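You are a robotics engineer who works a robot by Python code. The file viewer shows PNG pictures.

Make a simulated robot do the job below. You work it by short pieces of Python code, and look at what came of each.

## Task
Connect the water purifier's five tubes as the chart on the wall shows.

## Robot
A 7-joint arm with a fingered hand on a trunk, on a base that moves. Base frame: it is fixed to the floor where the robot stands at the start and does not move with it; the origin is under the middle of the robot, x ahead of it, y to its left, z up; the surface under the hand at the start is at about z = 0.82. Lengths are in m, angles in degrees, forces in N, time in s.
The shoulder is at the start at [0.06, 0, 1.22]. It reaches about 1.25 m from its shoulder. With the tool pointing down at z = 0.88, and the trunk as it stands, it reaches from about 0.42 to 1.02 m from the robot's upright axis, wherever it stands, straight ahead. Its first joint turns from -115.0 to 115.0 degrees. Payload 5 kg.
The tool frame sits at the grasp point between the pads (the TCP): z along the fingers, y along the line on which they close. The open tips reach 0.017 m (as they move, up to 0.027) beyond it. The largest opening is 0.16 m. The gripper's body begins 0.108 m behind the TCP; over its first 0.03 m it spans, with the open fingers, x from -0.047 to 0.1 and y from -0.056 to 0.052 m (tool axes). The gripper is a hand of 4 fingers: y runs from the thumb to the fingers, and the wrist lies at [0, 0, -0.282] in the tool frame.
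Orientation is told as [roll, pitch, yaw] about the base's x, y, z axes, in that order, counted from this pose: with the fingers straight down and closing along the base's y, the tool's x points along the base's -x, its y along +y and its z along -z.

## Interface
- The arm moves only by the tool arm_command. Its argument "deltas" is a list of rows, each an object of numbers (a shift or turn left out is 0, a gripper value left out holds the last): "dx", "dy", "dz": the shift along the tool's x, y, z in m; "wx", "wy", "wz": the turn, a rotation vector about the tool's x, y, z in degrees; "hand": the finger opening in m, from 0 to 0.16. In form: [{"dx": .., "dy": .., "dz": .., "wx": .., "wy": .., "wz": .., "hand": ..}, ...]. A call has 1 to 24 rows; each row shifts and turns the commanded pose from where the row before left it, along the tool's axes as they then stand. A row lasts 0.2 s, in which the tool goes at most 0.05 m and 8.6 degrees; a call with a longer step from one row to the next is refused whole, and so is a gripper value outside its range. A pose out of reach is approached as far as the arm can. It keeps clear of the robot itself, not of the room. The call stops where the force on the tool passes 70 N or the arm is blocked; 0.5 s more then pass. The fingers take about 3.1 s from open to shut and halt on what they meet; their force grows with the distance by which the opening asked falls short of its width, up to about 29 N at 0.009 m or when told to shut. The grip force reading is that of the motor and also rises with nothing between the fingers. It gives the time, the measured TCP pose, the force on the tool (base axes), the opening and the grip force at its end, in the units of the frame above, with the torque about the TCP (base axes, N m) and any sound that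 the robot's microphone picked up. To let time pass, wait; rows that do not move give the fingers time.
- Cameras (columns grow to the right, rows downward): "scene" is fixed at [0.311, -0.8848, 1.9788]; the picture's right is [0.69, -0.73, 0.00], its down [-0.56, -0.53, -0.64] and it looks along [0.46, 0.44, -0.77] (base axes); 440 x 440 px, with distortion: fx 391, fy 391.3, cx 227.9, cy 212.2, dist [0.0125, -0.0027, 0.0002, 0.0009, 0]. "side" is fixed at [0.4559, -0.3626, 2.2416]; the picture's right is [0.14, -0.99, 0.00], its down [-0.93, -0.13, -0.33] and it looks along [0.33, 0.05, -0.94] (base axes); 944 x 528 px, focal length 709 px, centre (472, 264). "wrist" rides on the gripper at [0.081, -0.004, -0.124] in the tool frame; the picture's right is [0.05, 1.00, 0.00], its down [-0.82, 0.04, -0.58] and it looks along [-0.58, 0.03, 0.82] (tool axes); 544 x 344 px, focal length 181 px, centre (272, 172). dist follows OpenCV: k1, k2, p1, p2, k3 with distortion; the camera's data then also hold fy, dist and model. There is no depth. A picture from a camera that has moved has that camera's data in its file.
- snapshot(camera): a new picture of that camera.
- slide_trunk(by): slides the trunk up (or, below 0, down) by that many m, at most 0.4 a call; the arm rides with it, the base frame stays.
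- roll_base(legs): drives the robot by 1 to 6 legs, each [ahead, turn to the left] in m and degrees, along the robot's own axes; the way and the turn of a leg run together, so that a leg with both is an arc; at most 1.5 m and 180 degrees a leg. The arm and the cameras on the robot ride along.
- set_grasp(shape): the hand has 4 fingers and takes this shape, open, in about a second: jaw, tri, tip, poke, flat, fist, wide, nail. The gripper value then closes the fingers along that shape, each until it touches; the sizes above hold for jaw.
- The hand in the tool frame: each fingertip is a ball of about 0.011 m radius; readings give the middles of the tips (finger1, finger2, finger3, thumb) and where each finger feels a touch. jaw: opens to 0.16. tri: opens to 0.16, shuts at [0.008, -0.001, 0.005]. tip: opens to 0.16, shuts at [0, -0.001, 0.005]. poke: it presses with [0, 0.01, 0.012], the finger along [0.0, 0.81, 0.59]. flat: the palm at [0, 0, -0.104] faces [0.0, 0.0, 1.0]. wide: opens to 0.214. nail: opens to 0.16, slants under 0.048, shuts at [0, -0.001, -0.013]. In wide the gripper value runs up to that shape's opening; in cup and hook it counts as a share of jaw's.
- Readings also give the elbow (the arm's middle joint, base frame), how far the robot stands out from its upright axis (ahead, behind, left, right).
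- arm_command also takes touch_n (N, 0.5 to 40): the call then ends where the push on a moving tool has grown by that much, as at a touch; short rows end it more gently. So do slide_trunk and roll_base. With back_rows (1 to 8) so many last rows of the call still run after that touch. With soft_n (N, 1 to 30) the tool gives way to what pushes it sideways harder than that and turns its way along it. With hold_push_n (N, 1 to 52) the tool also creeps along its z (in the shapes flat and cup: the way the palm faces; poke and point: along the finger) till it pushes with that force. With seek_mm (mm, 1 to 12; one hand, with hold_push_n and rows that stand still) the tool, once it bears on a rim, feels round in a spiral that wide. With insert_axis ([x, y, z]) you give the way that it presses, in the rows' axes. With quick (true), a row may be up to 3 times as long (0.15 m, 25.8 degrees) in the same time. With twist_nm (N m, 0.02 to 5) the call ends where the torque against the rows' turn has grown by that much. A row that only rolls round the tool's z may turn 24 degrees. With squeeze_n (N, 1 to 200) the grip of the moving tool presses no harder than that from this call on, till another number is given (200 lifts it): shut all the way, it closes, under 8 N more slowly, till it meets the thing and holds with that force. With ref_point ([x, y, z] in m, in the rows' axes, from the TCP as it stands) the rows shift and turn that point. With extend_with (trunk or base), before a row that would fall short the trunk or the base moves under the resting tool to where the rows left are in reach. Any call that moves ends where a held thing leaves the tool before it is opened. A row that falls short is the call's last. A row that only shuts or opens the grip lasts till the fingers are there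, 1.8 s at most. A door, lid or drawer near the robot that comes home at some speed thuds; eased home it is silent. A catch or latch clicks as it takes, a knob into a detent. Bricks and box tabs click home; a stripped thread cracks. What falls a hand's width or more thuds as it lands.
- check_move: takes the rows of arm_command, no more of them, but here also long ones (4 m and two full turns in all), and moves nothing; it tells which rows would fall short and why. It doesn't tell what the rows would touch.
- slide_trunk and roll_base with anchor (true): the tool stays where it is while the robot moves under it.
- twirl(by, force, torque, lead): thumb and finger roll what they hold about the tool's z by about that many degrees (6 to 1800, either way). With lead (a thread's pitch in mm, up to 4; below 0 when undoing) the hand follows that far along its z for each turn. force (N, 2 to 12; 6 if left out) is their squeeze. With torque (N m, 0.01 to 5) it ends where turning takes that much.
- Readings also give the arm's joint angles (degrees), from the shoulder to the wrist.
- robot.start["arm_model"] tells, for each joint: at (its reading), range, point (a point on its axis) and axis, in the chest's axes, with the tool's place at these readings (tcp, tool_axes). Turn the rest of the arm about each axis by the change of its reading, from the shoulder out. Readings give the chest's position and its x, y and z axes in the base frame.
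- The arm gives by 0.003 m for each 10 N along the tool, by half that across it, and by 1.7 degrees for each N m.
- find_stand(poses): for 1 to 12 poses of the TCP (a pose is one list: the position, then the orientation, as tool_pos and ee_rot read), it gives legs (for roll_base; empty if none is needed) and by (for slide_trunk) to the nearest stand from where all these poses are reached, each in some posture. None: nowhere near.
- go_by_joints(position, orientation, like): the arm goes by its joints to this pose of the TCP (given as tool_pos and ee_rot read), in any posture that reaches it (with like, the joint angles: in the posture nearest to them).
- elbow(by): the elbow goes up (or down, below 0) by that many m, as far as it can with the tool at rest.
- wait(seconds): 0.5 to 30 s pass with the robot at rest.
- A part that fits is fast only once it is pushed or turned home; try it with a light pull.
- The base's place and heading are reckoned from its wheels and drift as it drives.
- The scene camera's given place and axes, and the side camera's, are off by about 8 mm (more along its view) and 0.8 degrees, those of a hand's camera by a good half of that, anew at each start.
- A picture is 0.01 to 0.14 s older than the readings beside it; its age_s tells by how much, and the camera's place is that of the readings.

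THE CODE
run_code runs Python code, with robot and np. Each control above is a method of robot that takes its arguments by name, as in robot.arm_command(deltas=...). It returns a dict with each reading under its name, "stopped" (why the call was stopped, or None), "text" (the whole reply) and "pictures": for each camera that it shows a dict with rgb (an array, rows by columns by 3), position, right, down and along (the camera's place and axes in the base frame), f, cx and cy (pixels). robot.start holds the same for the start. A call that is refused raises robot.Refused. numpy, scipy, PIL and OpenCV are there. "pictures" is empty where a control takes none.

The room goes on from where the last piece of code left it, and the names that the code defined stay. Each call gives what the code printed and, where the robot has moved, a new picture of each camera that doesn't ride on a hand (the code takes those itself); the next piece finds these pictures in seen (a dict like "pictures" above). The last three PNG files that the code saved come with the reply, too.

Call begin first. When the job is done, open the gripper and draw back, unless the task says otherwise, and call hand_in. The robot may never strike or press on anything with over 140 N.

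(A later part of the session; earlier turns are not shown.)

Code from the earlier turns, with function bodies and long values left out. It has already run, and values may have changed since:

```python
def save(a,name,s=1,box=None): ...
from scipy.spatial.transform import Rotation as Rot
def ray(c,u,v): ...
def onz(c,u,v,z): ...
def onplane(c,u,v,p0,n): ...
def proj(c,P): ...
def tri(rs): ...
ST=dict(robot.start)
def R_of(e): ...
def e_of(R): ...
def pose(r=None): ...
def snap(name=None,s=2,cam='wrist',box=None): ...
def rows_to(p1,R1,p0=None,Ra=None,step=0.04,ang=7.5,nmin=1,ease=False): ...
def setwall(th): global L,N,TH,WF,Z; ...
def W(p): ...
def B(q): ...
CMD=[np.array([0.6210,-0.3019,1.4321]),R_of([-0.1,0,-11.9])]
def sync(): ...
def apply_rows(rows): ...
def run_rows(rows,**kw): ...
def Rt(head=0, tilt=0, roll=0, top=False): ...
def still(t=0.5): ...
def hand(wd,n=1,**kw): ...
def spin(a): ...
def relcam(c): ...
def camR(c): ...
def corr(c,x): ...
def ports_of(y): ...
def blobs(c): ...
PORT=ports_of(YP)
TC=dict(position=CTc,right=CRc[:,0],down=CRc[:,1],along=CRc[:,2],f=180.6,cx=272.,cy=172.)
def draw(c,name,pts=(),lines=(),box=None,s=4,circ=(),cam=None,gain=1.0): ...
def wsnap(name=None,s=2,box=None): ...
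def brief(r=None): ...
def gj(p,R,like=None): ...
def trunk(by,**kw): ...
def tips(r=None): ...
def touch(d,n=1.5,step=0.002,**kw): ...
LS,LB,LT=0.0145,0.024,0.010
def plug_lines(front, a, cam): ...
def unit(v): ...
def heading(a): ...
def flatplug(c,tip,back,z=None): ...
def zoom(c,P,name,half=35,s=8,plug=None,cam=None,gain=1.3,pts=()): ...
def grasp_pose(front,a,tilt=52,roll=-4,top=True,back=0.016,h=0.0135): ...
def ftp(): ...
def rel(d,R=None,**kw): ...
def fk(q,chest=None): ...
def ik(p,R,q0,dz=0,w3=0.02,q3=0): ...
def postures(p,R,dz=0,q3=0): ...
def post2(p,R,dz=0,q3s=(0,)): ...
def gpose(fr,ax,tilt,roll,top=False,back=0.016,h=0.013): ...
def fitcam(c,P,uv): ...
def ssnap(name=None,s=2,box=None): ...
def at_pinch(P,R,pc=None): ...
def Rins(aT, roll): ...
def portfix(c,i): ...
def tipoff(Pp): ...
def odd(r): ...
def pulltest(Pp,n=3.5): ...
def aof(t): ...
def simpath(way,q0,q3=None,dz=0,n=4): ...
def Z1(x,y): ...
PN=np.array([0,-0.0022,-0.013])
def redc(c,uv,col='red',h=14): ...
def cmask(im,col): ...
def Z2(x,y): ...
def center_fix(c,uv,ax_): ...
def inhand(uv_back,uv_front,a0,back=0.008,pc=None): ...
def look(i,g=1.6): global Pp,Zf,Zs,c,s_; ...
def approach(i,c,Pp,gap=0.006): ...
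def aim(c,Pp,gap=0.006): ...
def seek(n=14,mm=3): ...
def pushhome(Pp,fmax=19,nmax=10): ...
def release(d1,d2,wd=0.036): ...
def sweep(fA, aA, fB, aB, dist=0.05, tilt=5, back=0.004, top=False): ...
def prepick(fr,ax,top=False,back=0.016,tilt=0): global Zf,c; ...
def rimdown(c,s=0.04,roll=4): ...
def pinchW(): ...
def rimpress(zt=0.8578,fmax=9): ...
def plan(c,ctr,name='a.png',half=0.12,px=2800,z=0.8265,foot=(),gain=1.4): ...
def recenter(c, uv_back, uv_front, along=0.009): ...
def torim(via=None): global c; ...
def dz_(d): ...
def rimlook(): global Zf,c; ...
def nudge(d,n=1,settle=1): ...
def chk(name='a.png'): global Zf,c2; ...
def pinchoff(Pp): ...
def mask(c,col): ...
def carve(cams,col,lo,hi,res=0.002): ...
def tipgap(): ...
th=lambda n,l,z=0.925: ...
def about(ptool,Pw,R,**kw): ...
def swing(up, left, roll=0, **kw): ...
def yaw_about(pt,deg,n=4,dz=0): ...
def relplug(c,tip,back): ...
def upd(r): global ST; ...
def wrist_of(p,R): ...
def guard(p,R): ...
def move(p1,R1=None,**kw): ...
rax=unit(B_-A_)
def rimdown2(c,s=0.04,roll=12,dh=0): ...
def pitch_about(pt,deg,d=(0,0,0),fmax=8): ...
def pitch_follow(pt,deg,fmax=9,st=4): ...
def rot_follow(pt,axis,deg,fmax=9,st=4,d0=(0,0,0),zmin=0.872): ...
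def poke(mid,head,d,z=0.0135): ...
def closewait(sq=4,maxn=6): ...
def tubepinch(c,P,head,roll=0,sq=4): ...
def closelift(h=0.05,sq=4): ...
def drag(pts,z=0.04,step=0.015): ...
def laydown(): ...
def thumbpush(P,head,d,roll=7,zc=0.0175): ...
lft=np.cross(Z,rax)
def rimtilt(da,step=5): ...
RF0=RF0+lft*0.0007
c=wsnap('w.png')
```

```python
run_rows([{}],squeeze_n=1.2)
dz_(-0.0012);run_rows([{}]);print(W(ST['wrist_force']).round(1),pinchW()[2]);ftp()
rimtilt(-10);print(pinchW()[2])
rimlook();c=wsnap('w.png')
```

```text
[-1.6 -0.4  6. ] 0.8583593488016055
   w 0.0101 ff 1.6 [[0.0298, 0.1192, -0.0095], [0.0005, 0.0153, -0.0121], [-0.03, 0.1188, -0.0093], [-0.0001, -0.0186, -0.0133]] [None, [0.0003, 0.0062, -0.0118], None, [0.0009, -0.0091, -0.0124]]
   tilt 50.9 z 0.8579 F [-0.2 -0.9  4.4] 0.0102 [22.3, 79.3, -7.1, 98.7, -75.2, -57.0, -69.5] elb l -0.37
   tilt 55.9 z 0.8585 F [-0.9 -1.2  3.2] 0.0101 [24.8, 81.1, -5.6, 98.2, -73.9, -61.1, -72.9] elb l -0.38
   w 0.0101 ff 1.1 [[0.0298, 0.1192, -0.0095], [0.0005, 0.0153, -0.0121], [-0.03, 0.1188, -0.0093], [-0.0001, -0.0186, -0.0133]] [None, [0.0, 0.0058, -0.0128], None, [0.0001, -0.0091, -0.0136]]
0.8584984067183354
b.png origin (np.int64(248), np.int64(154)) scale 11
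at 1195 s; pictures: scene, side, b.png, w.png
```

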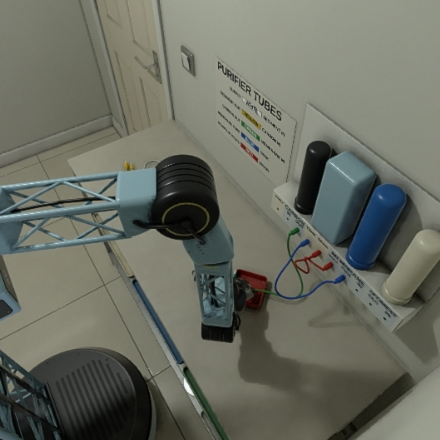

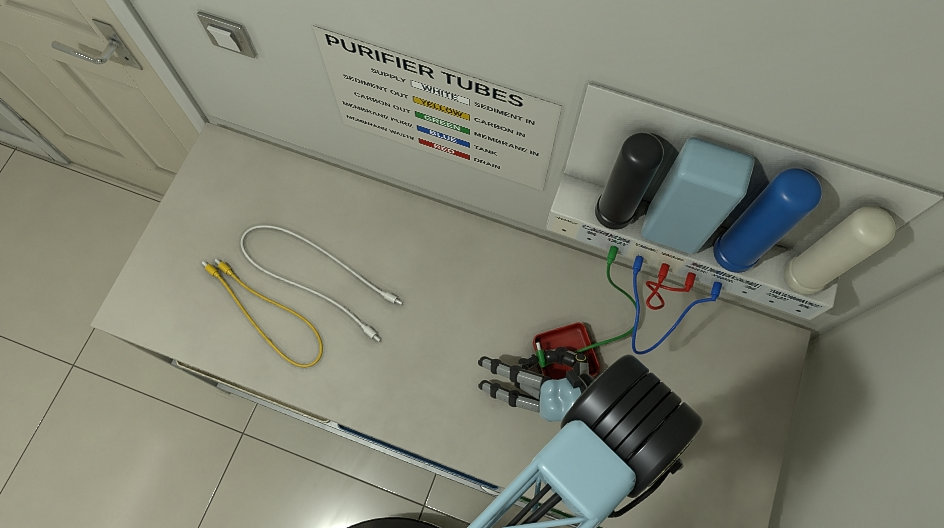

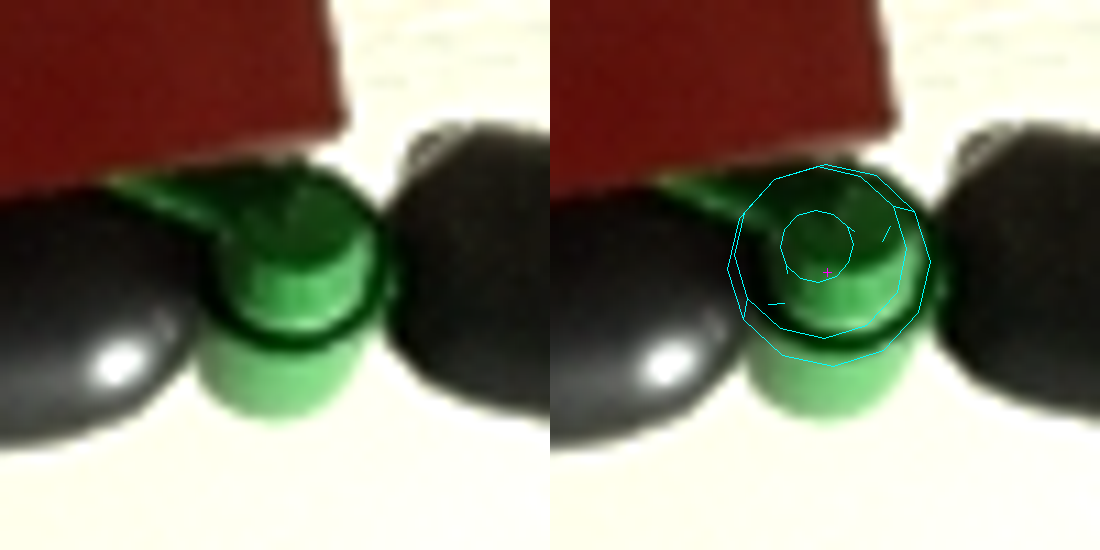

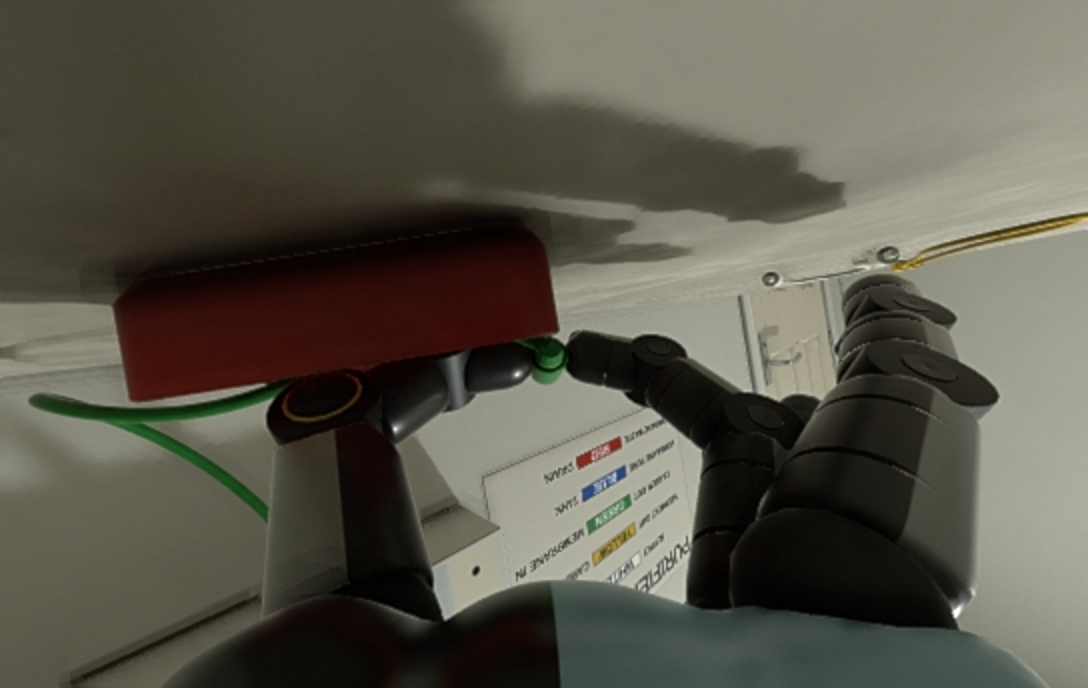

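```python
def rimroll(da,n=4):
    P=CMD[0]+CMD[1]@PN
    for k in range(n):
        R=Rot.from_rotvec(rax*np.radians(da/n)).as_matrix()@CMD[1]
        run_rows(rows_to(P-R@PN,R,CMD[0],CMD[1],nmin=2))
        print('   z %.4f lat %.4f F'%(pinchW()[2],np.cross(rax,pinchW()-RF0)[2]),W(ST['wrist_force']).round(1),tips()[:,2].round(3),[t is not None for t in ST.get('touch') or []])
        if ST['stopped'] or np.linalg.norm(ST['wrist_force'])>10: return False
    run_rows([{}]);ftp();return True
rimroll(-9)
rimlook();c=wsnap('w.png')
```

```text
z 0.8571 lat -0.0008 F [-0.5 -0.5  3.4] [0.851 0.859 0.9   0.855] [False, True, False, True]
   z 0.8569 lat -0.0009 F [0.2 0.2 5. ] [0.847 0.858 0.895 0.855] [False, True, False, True]
   z 0.8565 lat -0.0006 F [-0.6  2.   3. ] [0.841 0.857 0.89  0.855] [False, True, False, True]
   z 0.8566 lat -0.0007 F [-0.5  0.3  2.9] [0.836 0.856 0.885 0.856] [False, True, False, True]
   w 0.0099 ff 1.1 [[0.0298, 0.1192, -0.0095], [-0.0003, 0.0146, -0.0106], [-0.03, 0.1188, -0.0093], [-0.0001, -0.0186, -0.0133]] [None, [-0.0006, 0.0059, -0.0132], None, [-0.0004, -0.0086, -0.0153]]
b.png origin (np.int64(248), np.int64(154)) scale 11
at 1198 s; pictures: scene, side, b.png, w.png
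```

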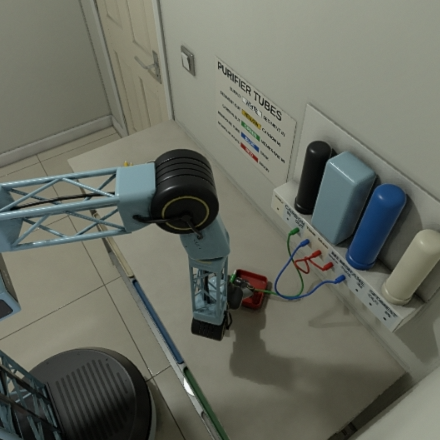

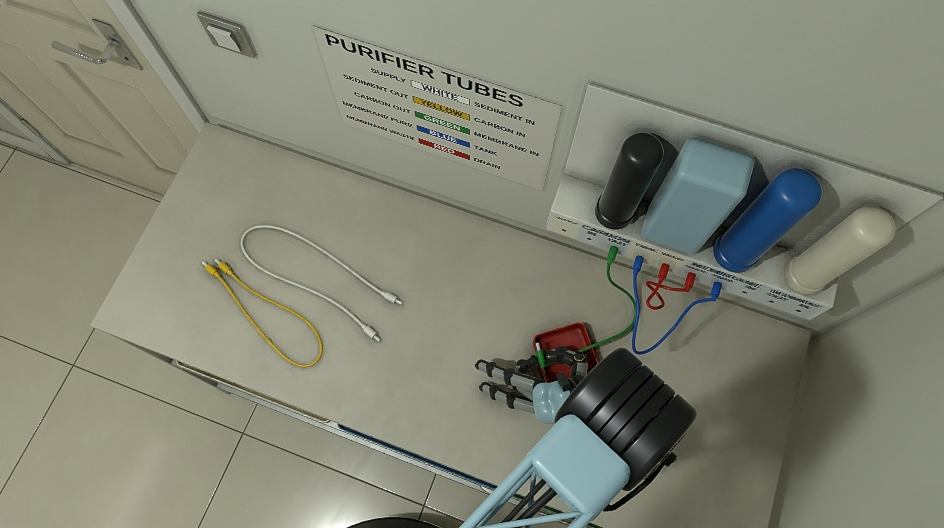

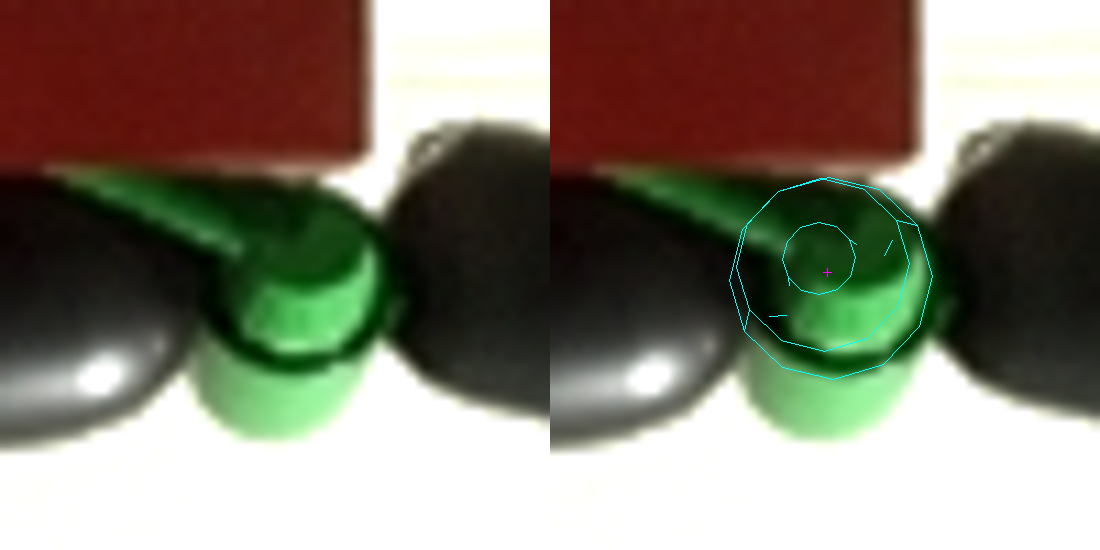

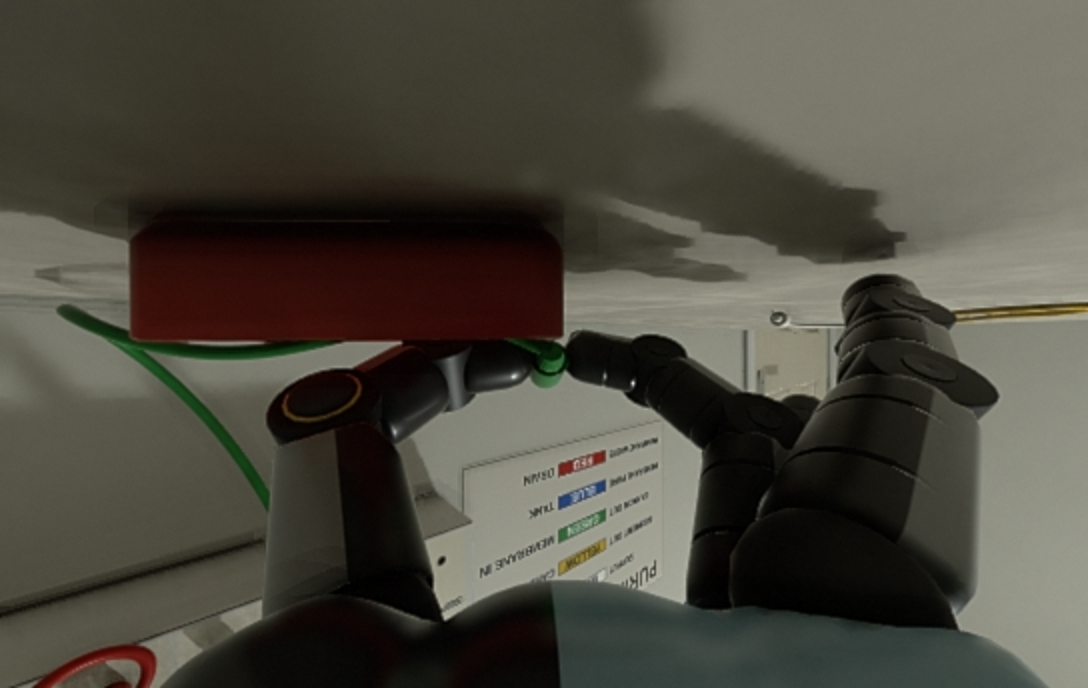

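```python
run_rows([{},{}],squeeze_n=14);ftp()
rel((0,0,0.03),step=0.008,quiet=True)
R=Rt(25,40,0);move(at_pinch(B((0.84,-0.26,0.96)),R),R,step=0.015,ang=4);ftp()
c=wsnap('w.png');aT=aof(36);Zf=zoom(c,PN,'a.png',plug=(PN+aT*0.016,aT),cam=TC,half=25,s=11,gain=1.7,pts=[PN])
```

```text
w 0.0084 ff 13.7 [[0.0301, 0.1076, -0.0032], [0.0001, 0.0133, -0.012], [-0.0299, 0.1071, -0.0006], [0.0001, -0.0182, -0.0154]] [None, [-0.0013, 0.0065, -0.0141], None, [-0.0002, -0.0091, -0.0144]]
t 1202.3 W [ 0.8442 -0.2523  0.9526] F [ 0.   0.4 -0.5] T [ 0.07 -0.01  0.01] w 0.0083 ff 14.9 q [13.4, 63.0, -5.8, 119.5, -43.7, -45.6, -86.7] elb [ 0.67 -0.28  1.63] stop None
   err [-0.0024  0.0022  0.0026] 0.24
   w 0.0083 ff 14.9 [[0.0301, 0.0948, 0.0034], [0.0001, 0.0133, -0.012], [-0.03, 0.0942, 0.0041], [0.0001, -0.0182, -0.0154]] [None, [-0.0006, 0.0061, -0.0138], None, [-0.0006, -0.0091, -0.0157]]
a.png origin (np.int64(248), np.int64(154)) scale 11
at 1203 s; pictures: scene, side, w.png, a.png
```

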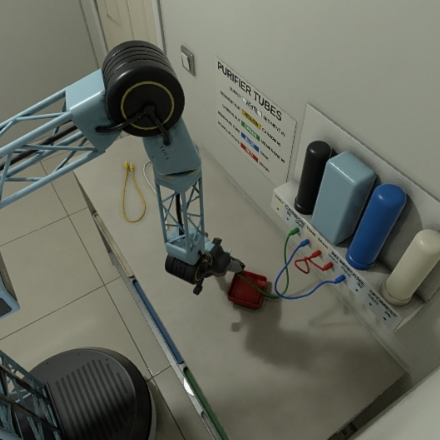

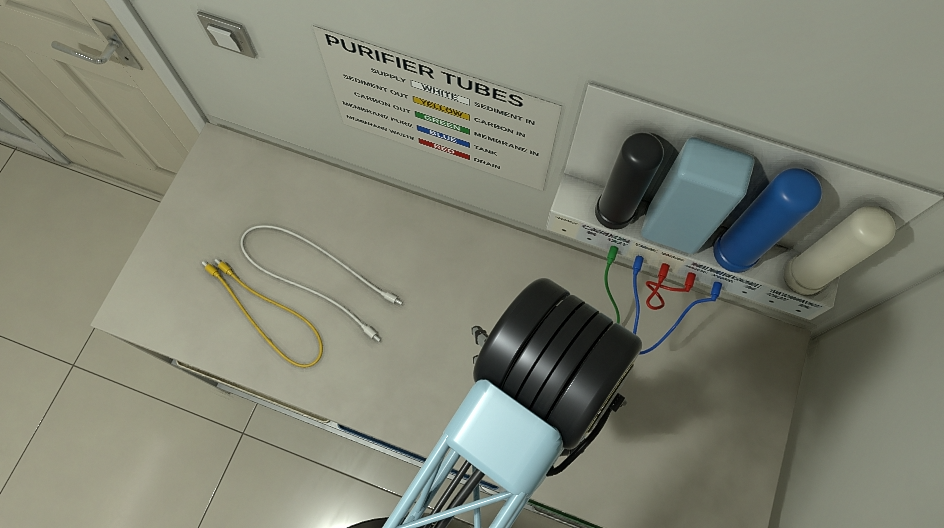

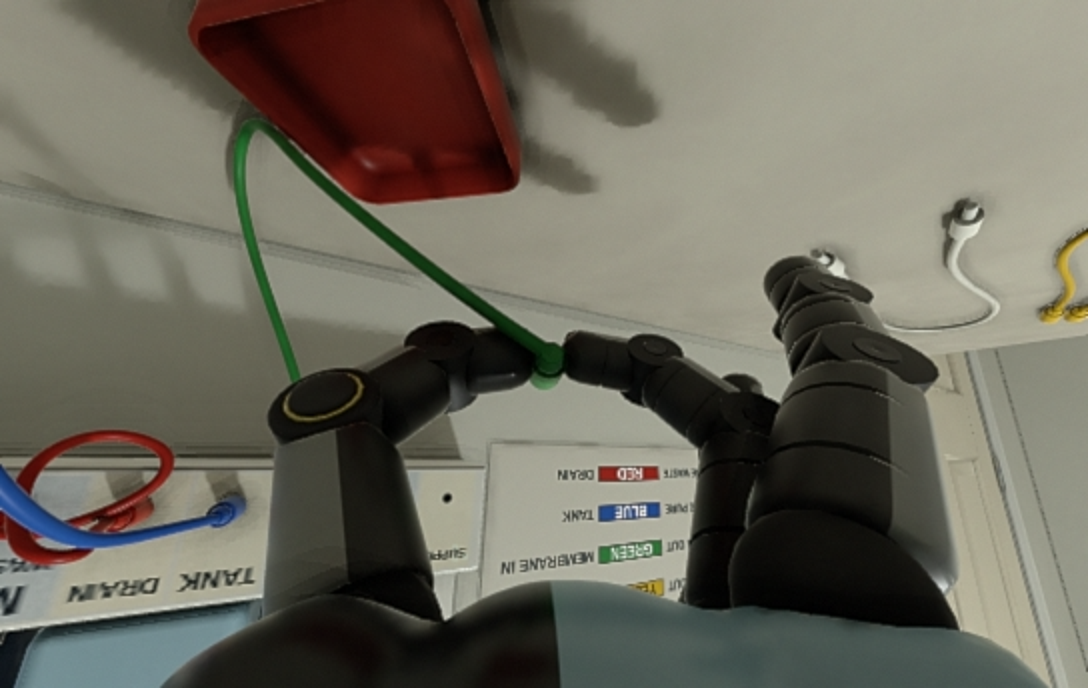

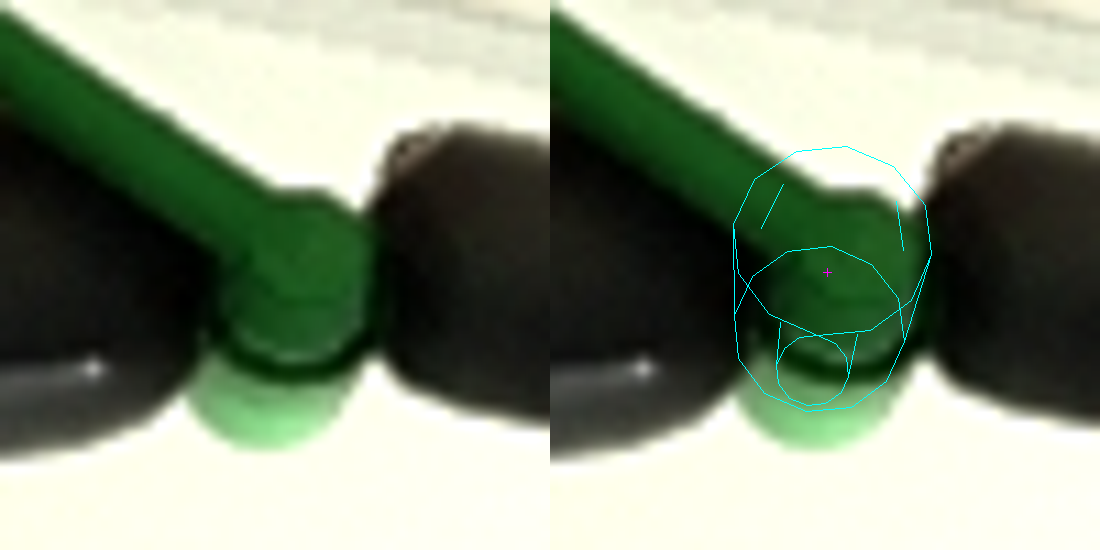

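```python
frT,aT=inhand(Zf(292,286),Zf(271,368),aof(37),back=0.008);tipT=frT+aT*LS
def via(P,roll,**kw):
    R=Rins(aT,roll);r=move(at_pinch(B(P),R),R,step=kw.get('step',0.015),ang=5,quiet=True);brief();return r
via((0.83,-0.36,1.02),0)
via((0.85,-0.49,1.05),-15)
c=wsnap('w.png');s=ssnap('s.png',3,(500,200,860,470));sc=snap('c.png',4,'scene',(190,190,400,380))
```

```text
front [-0.0149 -0.0019 -0.0063] axis [-0.808  -0.0201  0.5888] t=36.1
t 1209.3 W [ 0.8354 -0.3576  1.0078] F [-0.   0.5 -0.6] T [-0.01 -0.01  0.02] w 0.0083 ff 13.4 q [14.7, 54.9, -8.8, 123.7, -30.7, -37.8, -77.8] elb [ 0.63 -0.29  1.69] stop None
t 1211.6 W [ 0.856  -0.4899  1.0374] F [ 0.2 -0.1  0. ] T [0.02 0.   0.02] w 0.0083 ff 14.5 q [13.4, 54.9, -18.3, 118.0, -28.1, -34.6, -85.5] elb [ 0.64 -0.28  1.69] stop None
at 1212 s; pictures: scene, side, w.png, s.png, c.png
```

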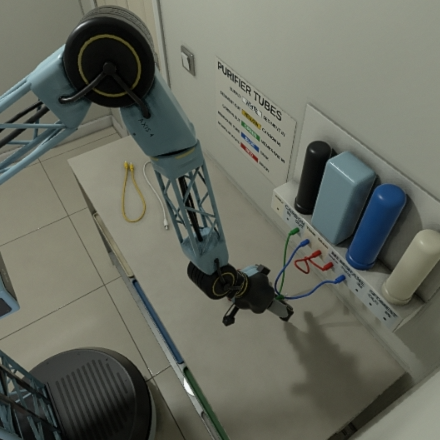

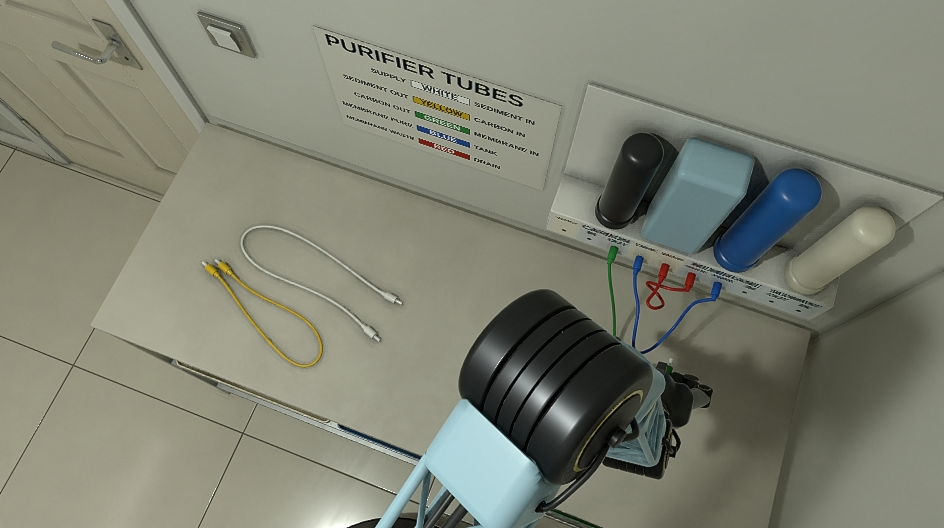

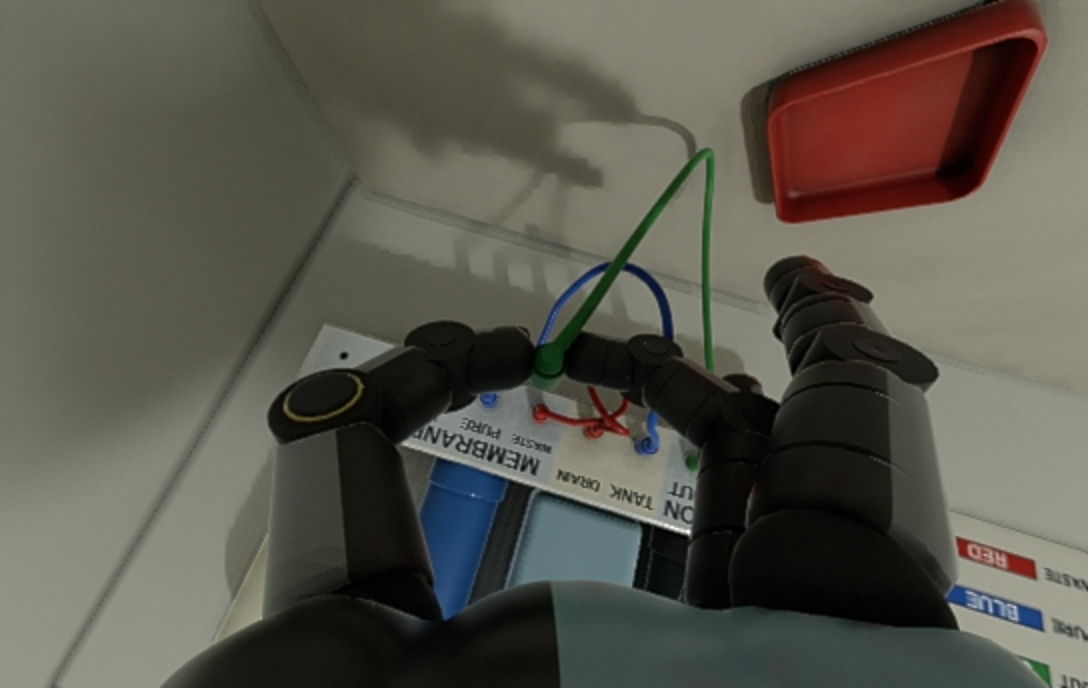

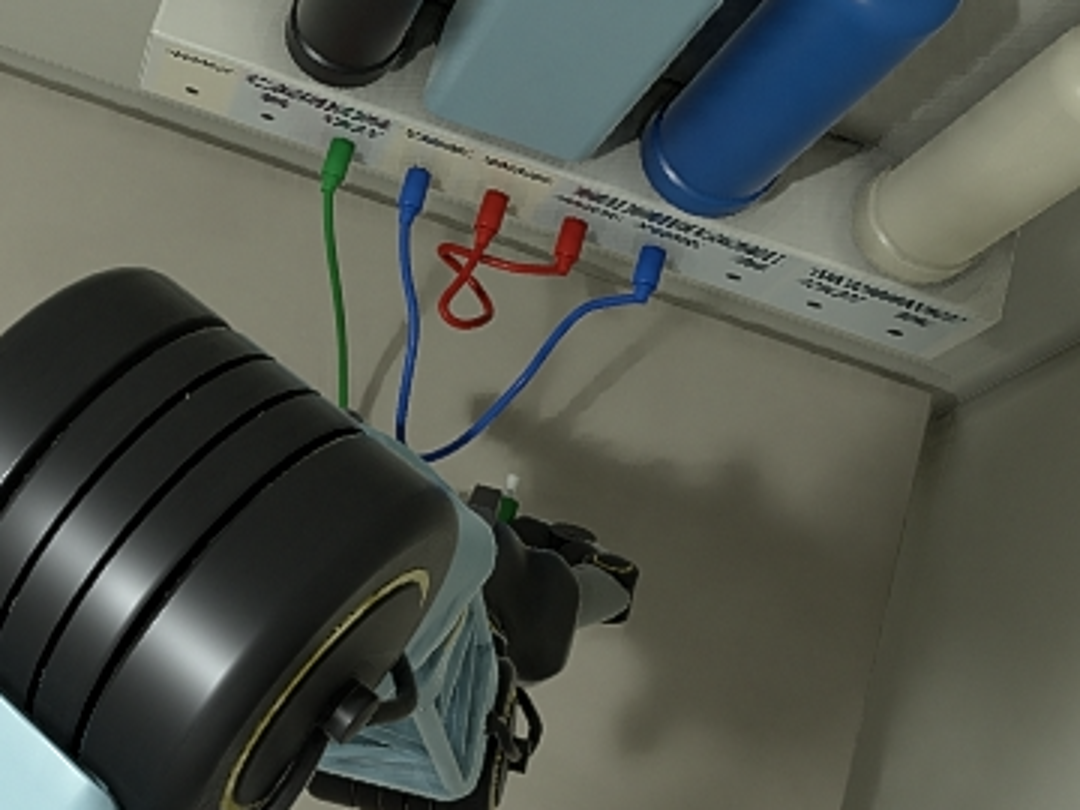

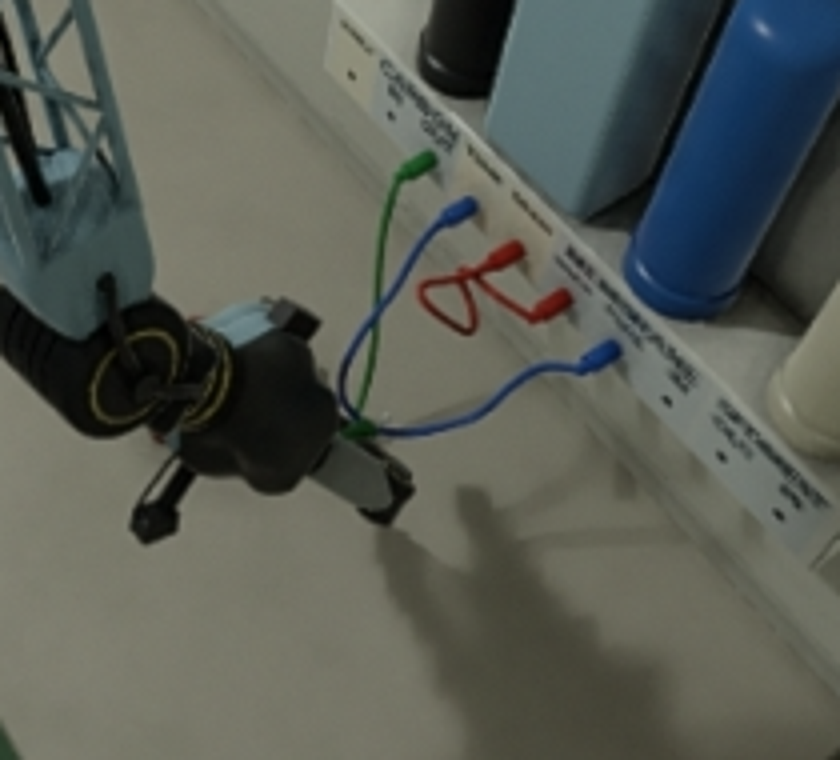

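```python
via((0.88,-0.59,1.055),-35)
via((0.93,-0.60,1.05),-80)
c=wsnap('w.png');s=ssnap('s.png',3,(500,200,860,470));sc=snap('c.png',4,'scene',(190,190,400,380))
```

```text
t 1214.2 W [ 0.8852 -0.5924  1.0431] F [0.1 0.3 0.3] T [ 0.02 -0.05  0.02] w 0.0083 ff 14.0 q [3.8, 64.2, -32.2, 110.6, -11.8, -36.8, -97.6] elb [ 0.68 -0.23  1.62] stop None
t 1217.1 W [ 0.9343 -0.6089  1.0427] F [-0.1  0.2 -0.5] T [ 0.03  0.01 -0.01] w 0.0083 ff 13.7 q [-25.5, 100.5, -58.5, 100.0, 47.6, -33.1, -123.9] elb [0.67 0.01 1.32] stop None
at 1217 s; pictures: scene, side, w.png, s.png, c.png
```

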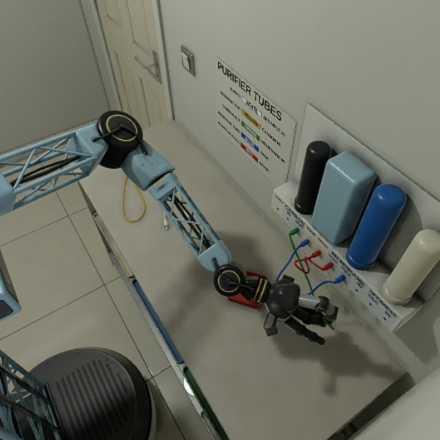

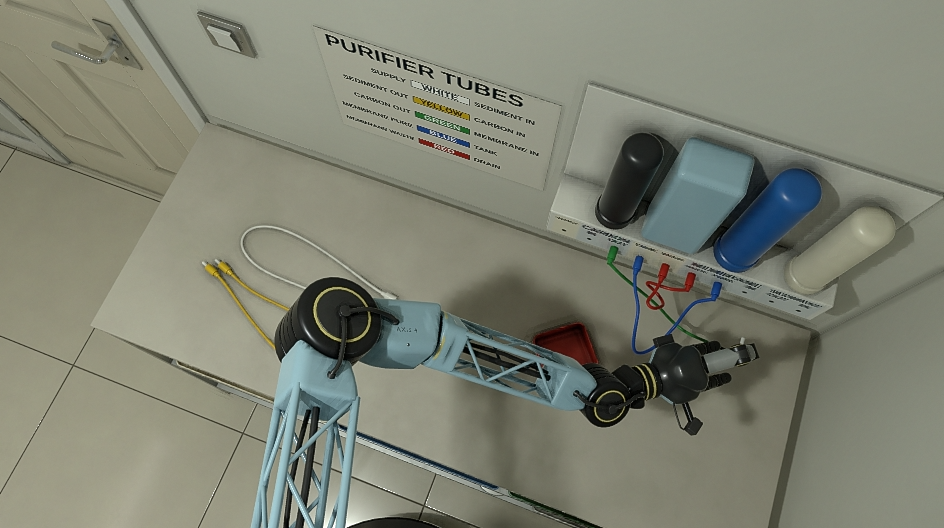

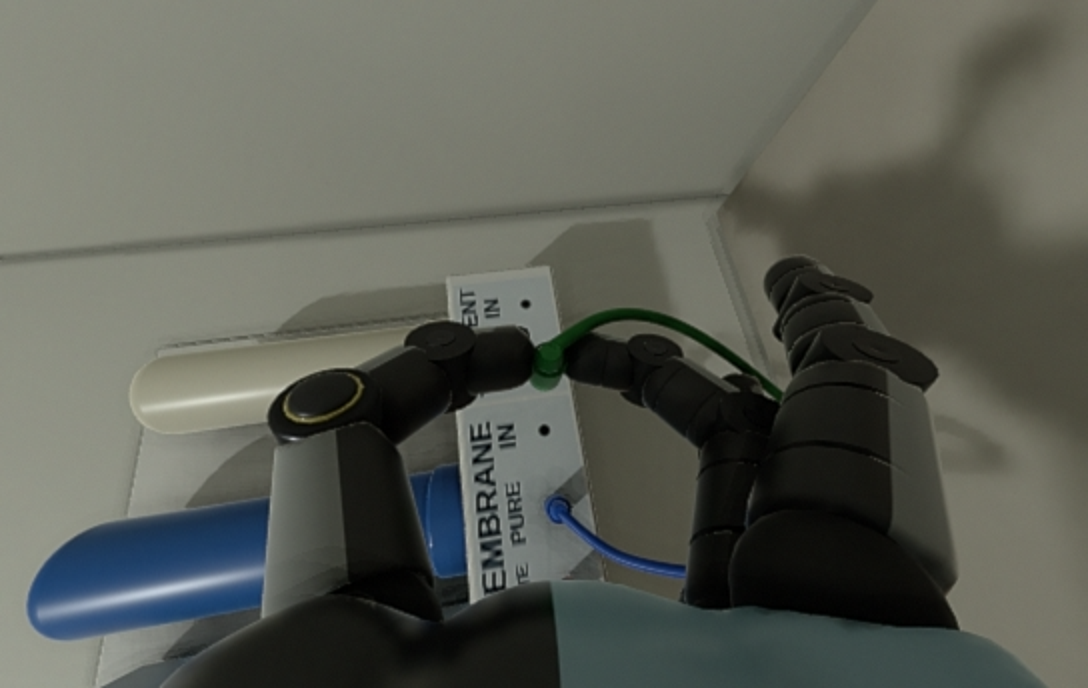

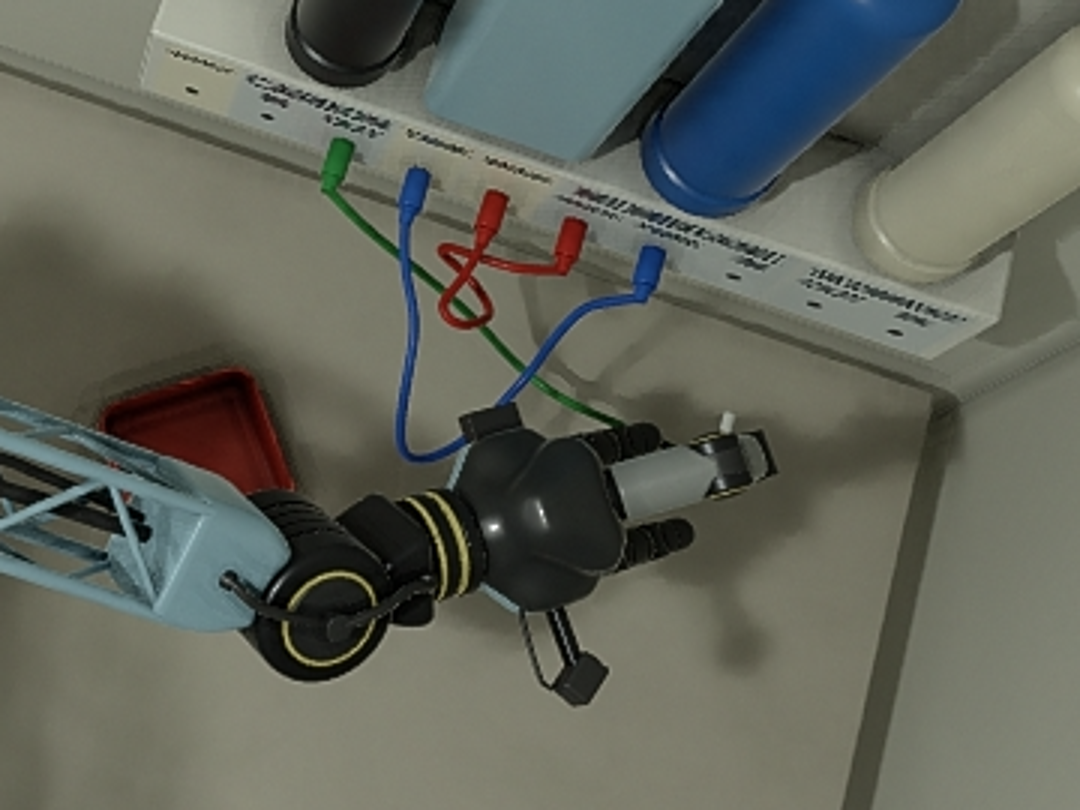

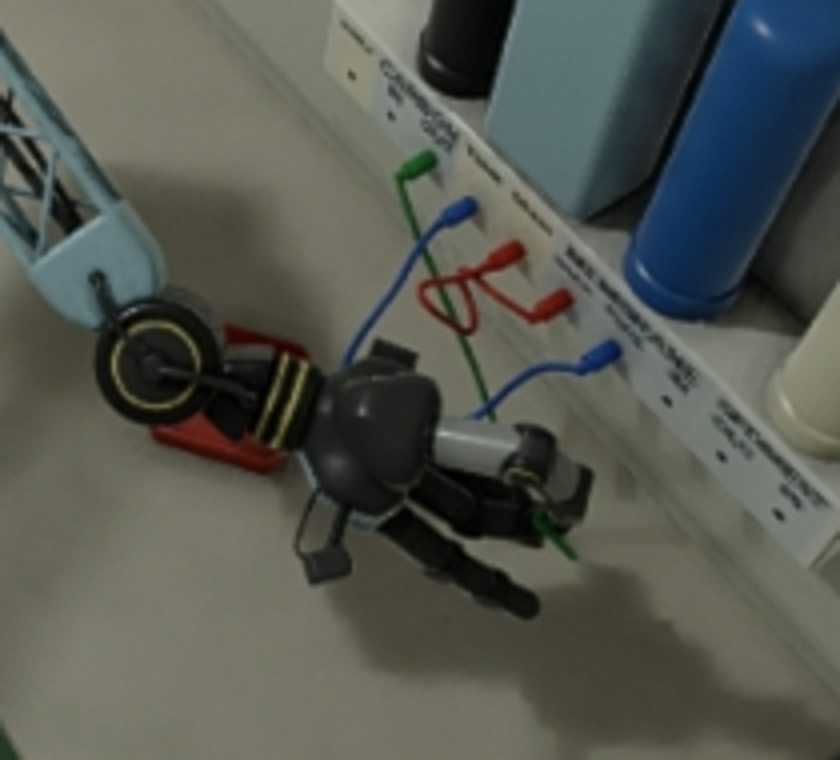

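```python
Pp=PORT[7];R2=Rins(aT,-80)
tgt=Pp-N*0.02-R2@tipT;print(W(tgt-CMD[0]),wrist_of(tgt,R2))
r=touch(tgt-CMD[0],4,step=0.004);brief();still(0.5)
look(7)
```

```text
[ 0.0611  0.0158 -0.0042] [ 0.8327 -0.3703  1.0845]
t 1220.6 W [ 0.9944 -0.5939  1.0378] F [-0.1 -0.2  0. ] T [-0.   -0.04  0.01] w 0.0083 ff 14.1 q [-26.4, 103.3, -62.7, 91.8, 55.7, -24.7, -130.4] elb [0.66 0.01 1.3 ] stop None
ports [(8, [-0.6, -0.4]), (9, [-0.4, -0.4])]
tip-port [-22.6   0.1  -2.2]
a.png origin (np.int64(248), np.int64(154)) scale 11
c.png origin (np.int64(716), np.int64(279)) scale 9
at 1221 s; pictures: scene, side, b.png, a.png, c.png
```

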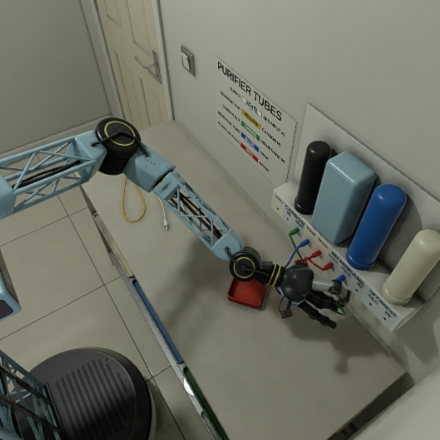

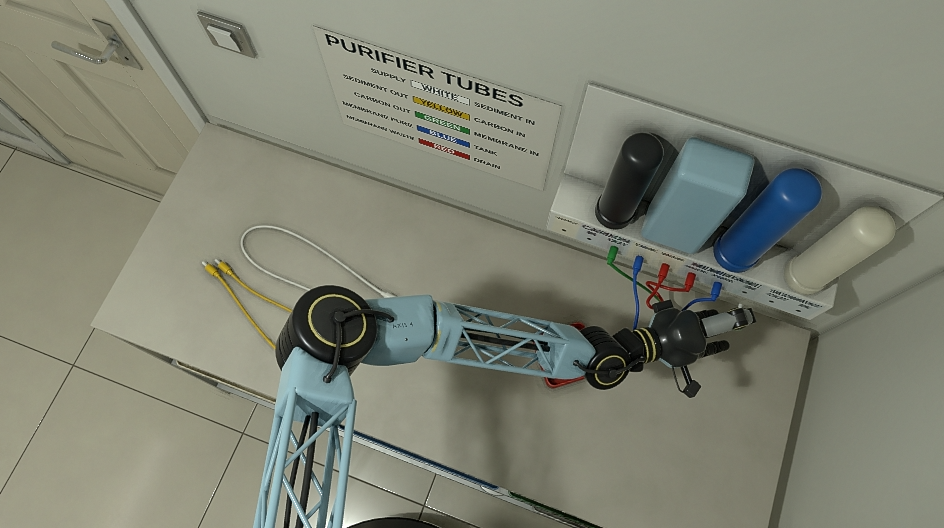

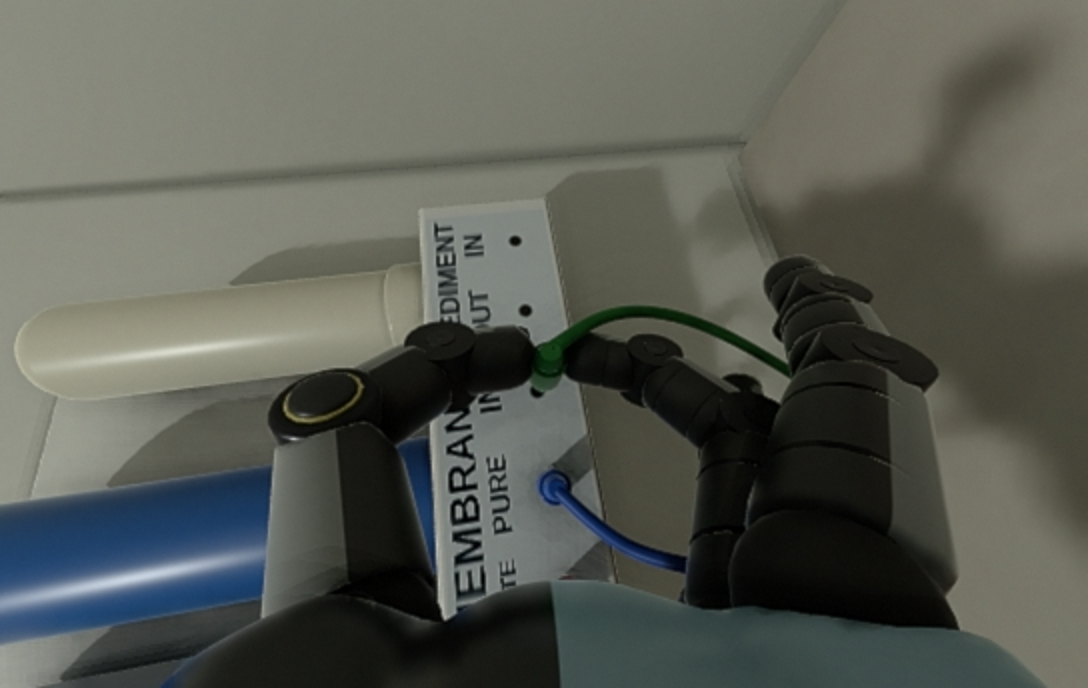

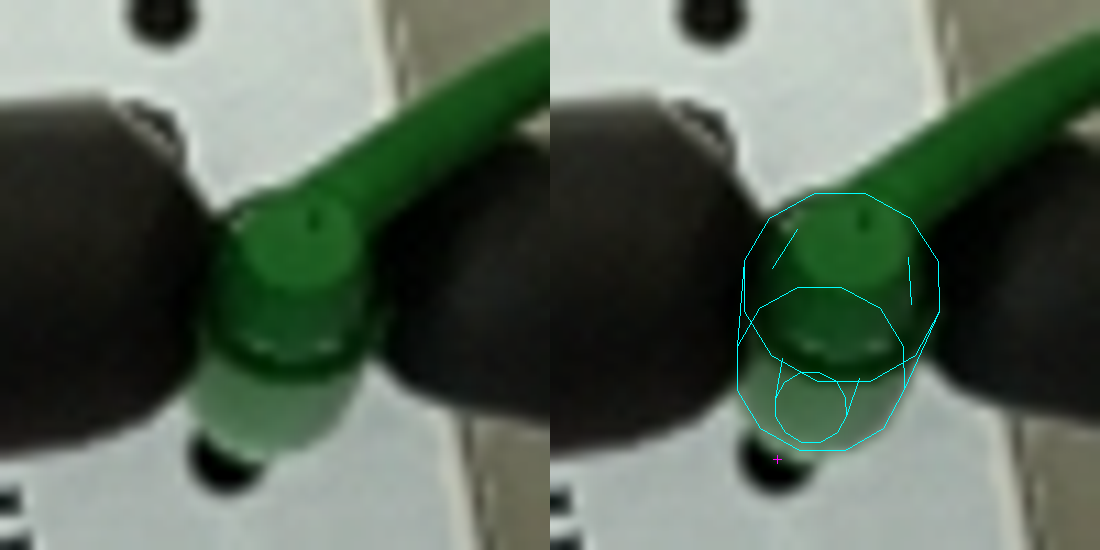

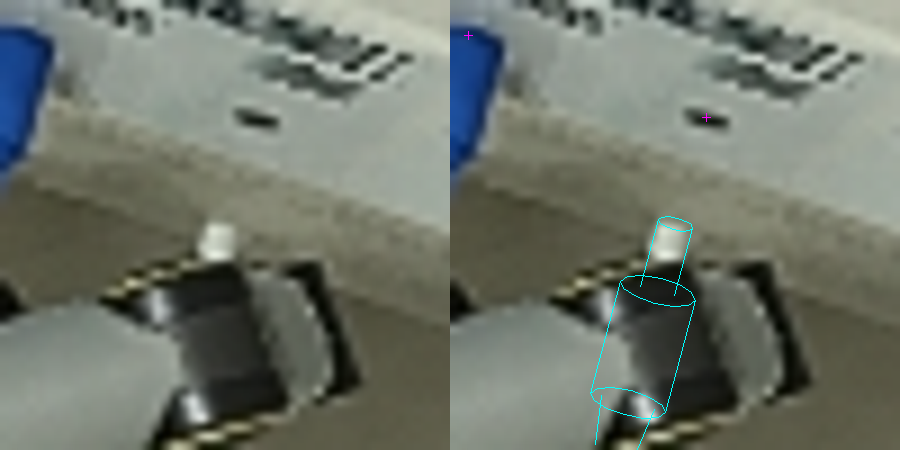

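```python
frT,aT=inhand(Zf(293,288),Zf(274,374),aT,back=0.008);tipT=frT+aT*LS
aim(c,Pp,0.005);still(0.5);brief();look(7)
```

```text
front [-0.0151 -0.0017 -0.0067] axis [-0.8164 -0.0124  0.5773] t=35.3
before [-5.2  0.7  0.3]
t 1222.9 W [ 1.0132 -0.5941  1.0418] F [ 0.6 -0.2  0.3] T [ 0.03 -0.    0.02] w 0.0083 ff 13.6 q [-26.3, 104.8, -65.2, 88.6, 60.5, -20.6, -133.7] elb [0.66 0.   1.28] stop None
ports [(8, [1.6, -2.0]), (9, [1.6, -1.9])]
tip-port [-4.5 -0.4  0.1]
a.png origin (np.int64(248), np.int64(154)) scale 11
c.png origin (np.int64(718), np.int64(269)) scale 9
at 1223 s; pictures: scene, side, b.png, a.png, c.png
```

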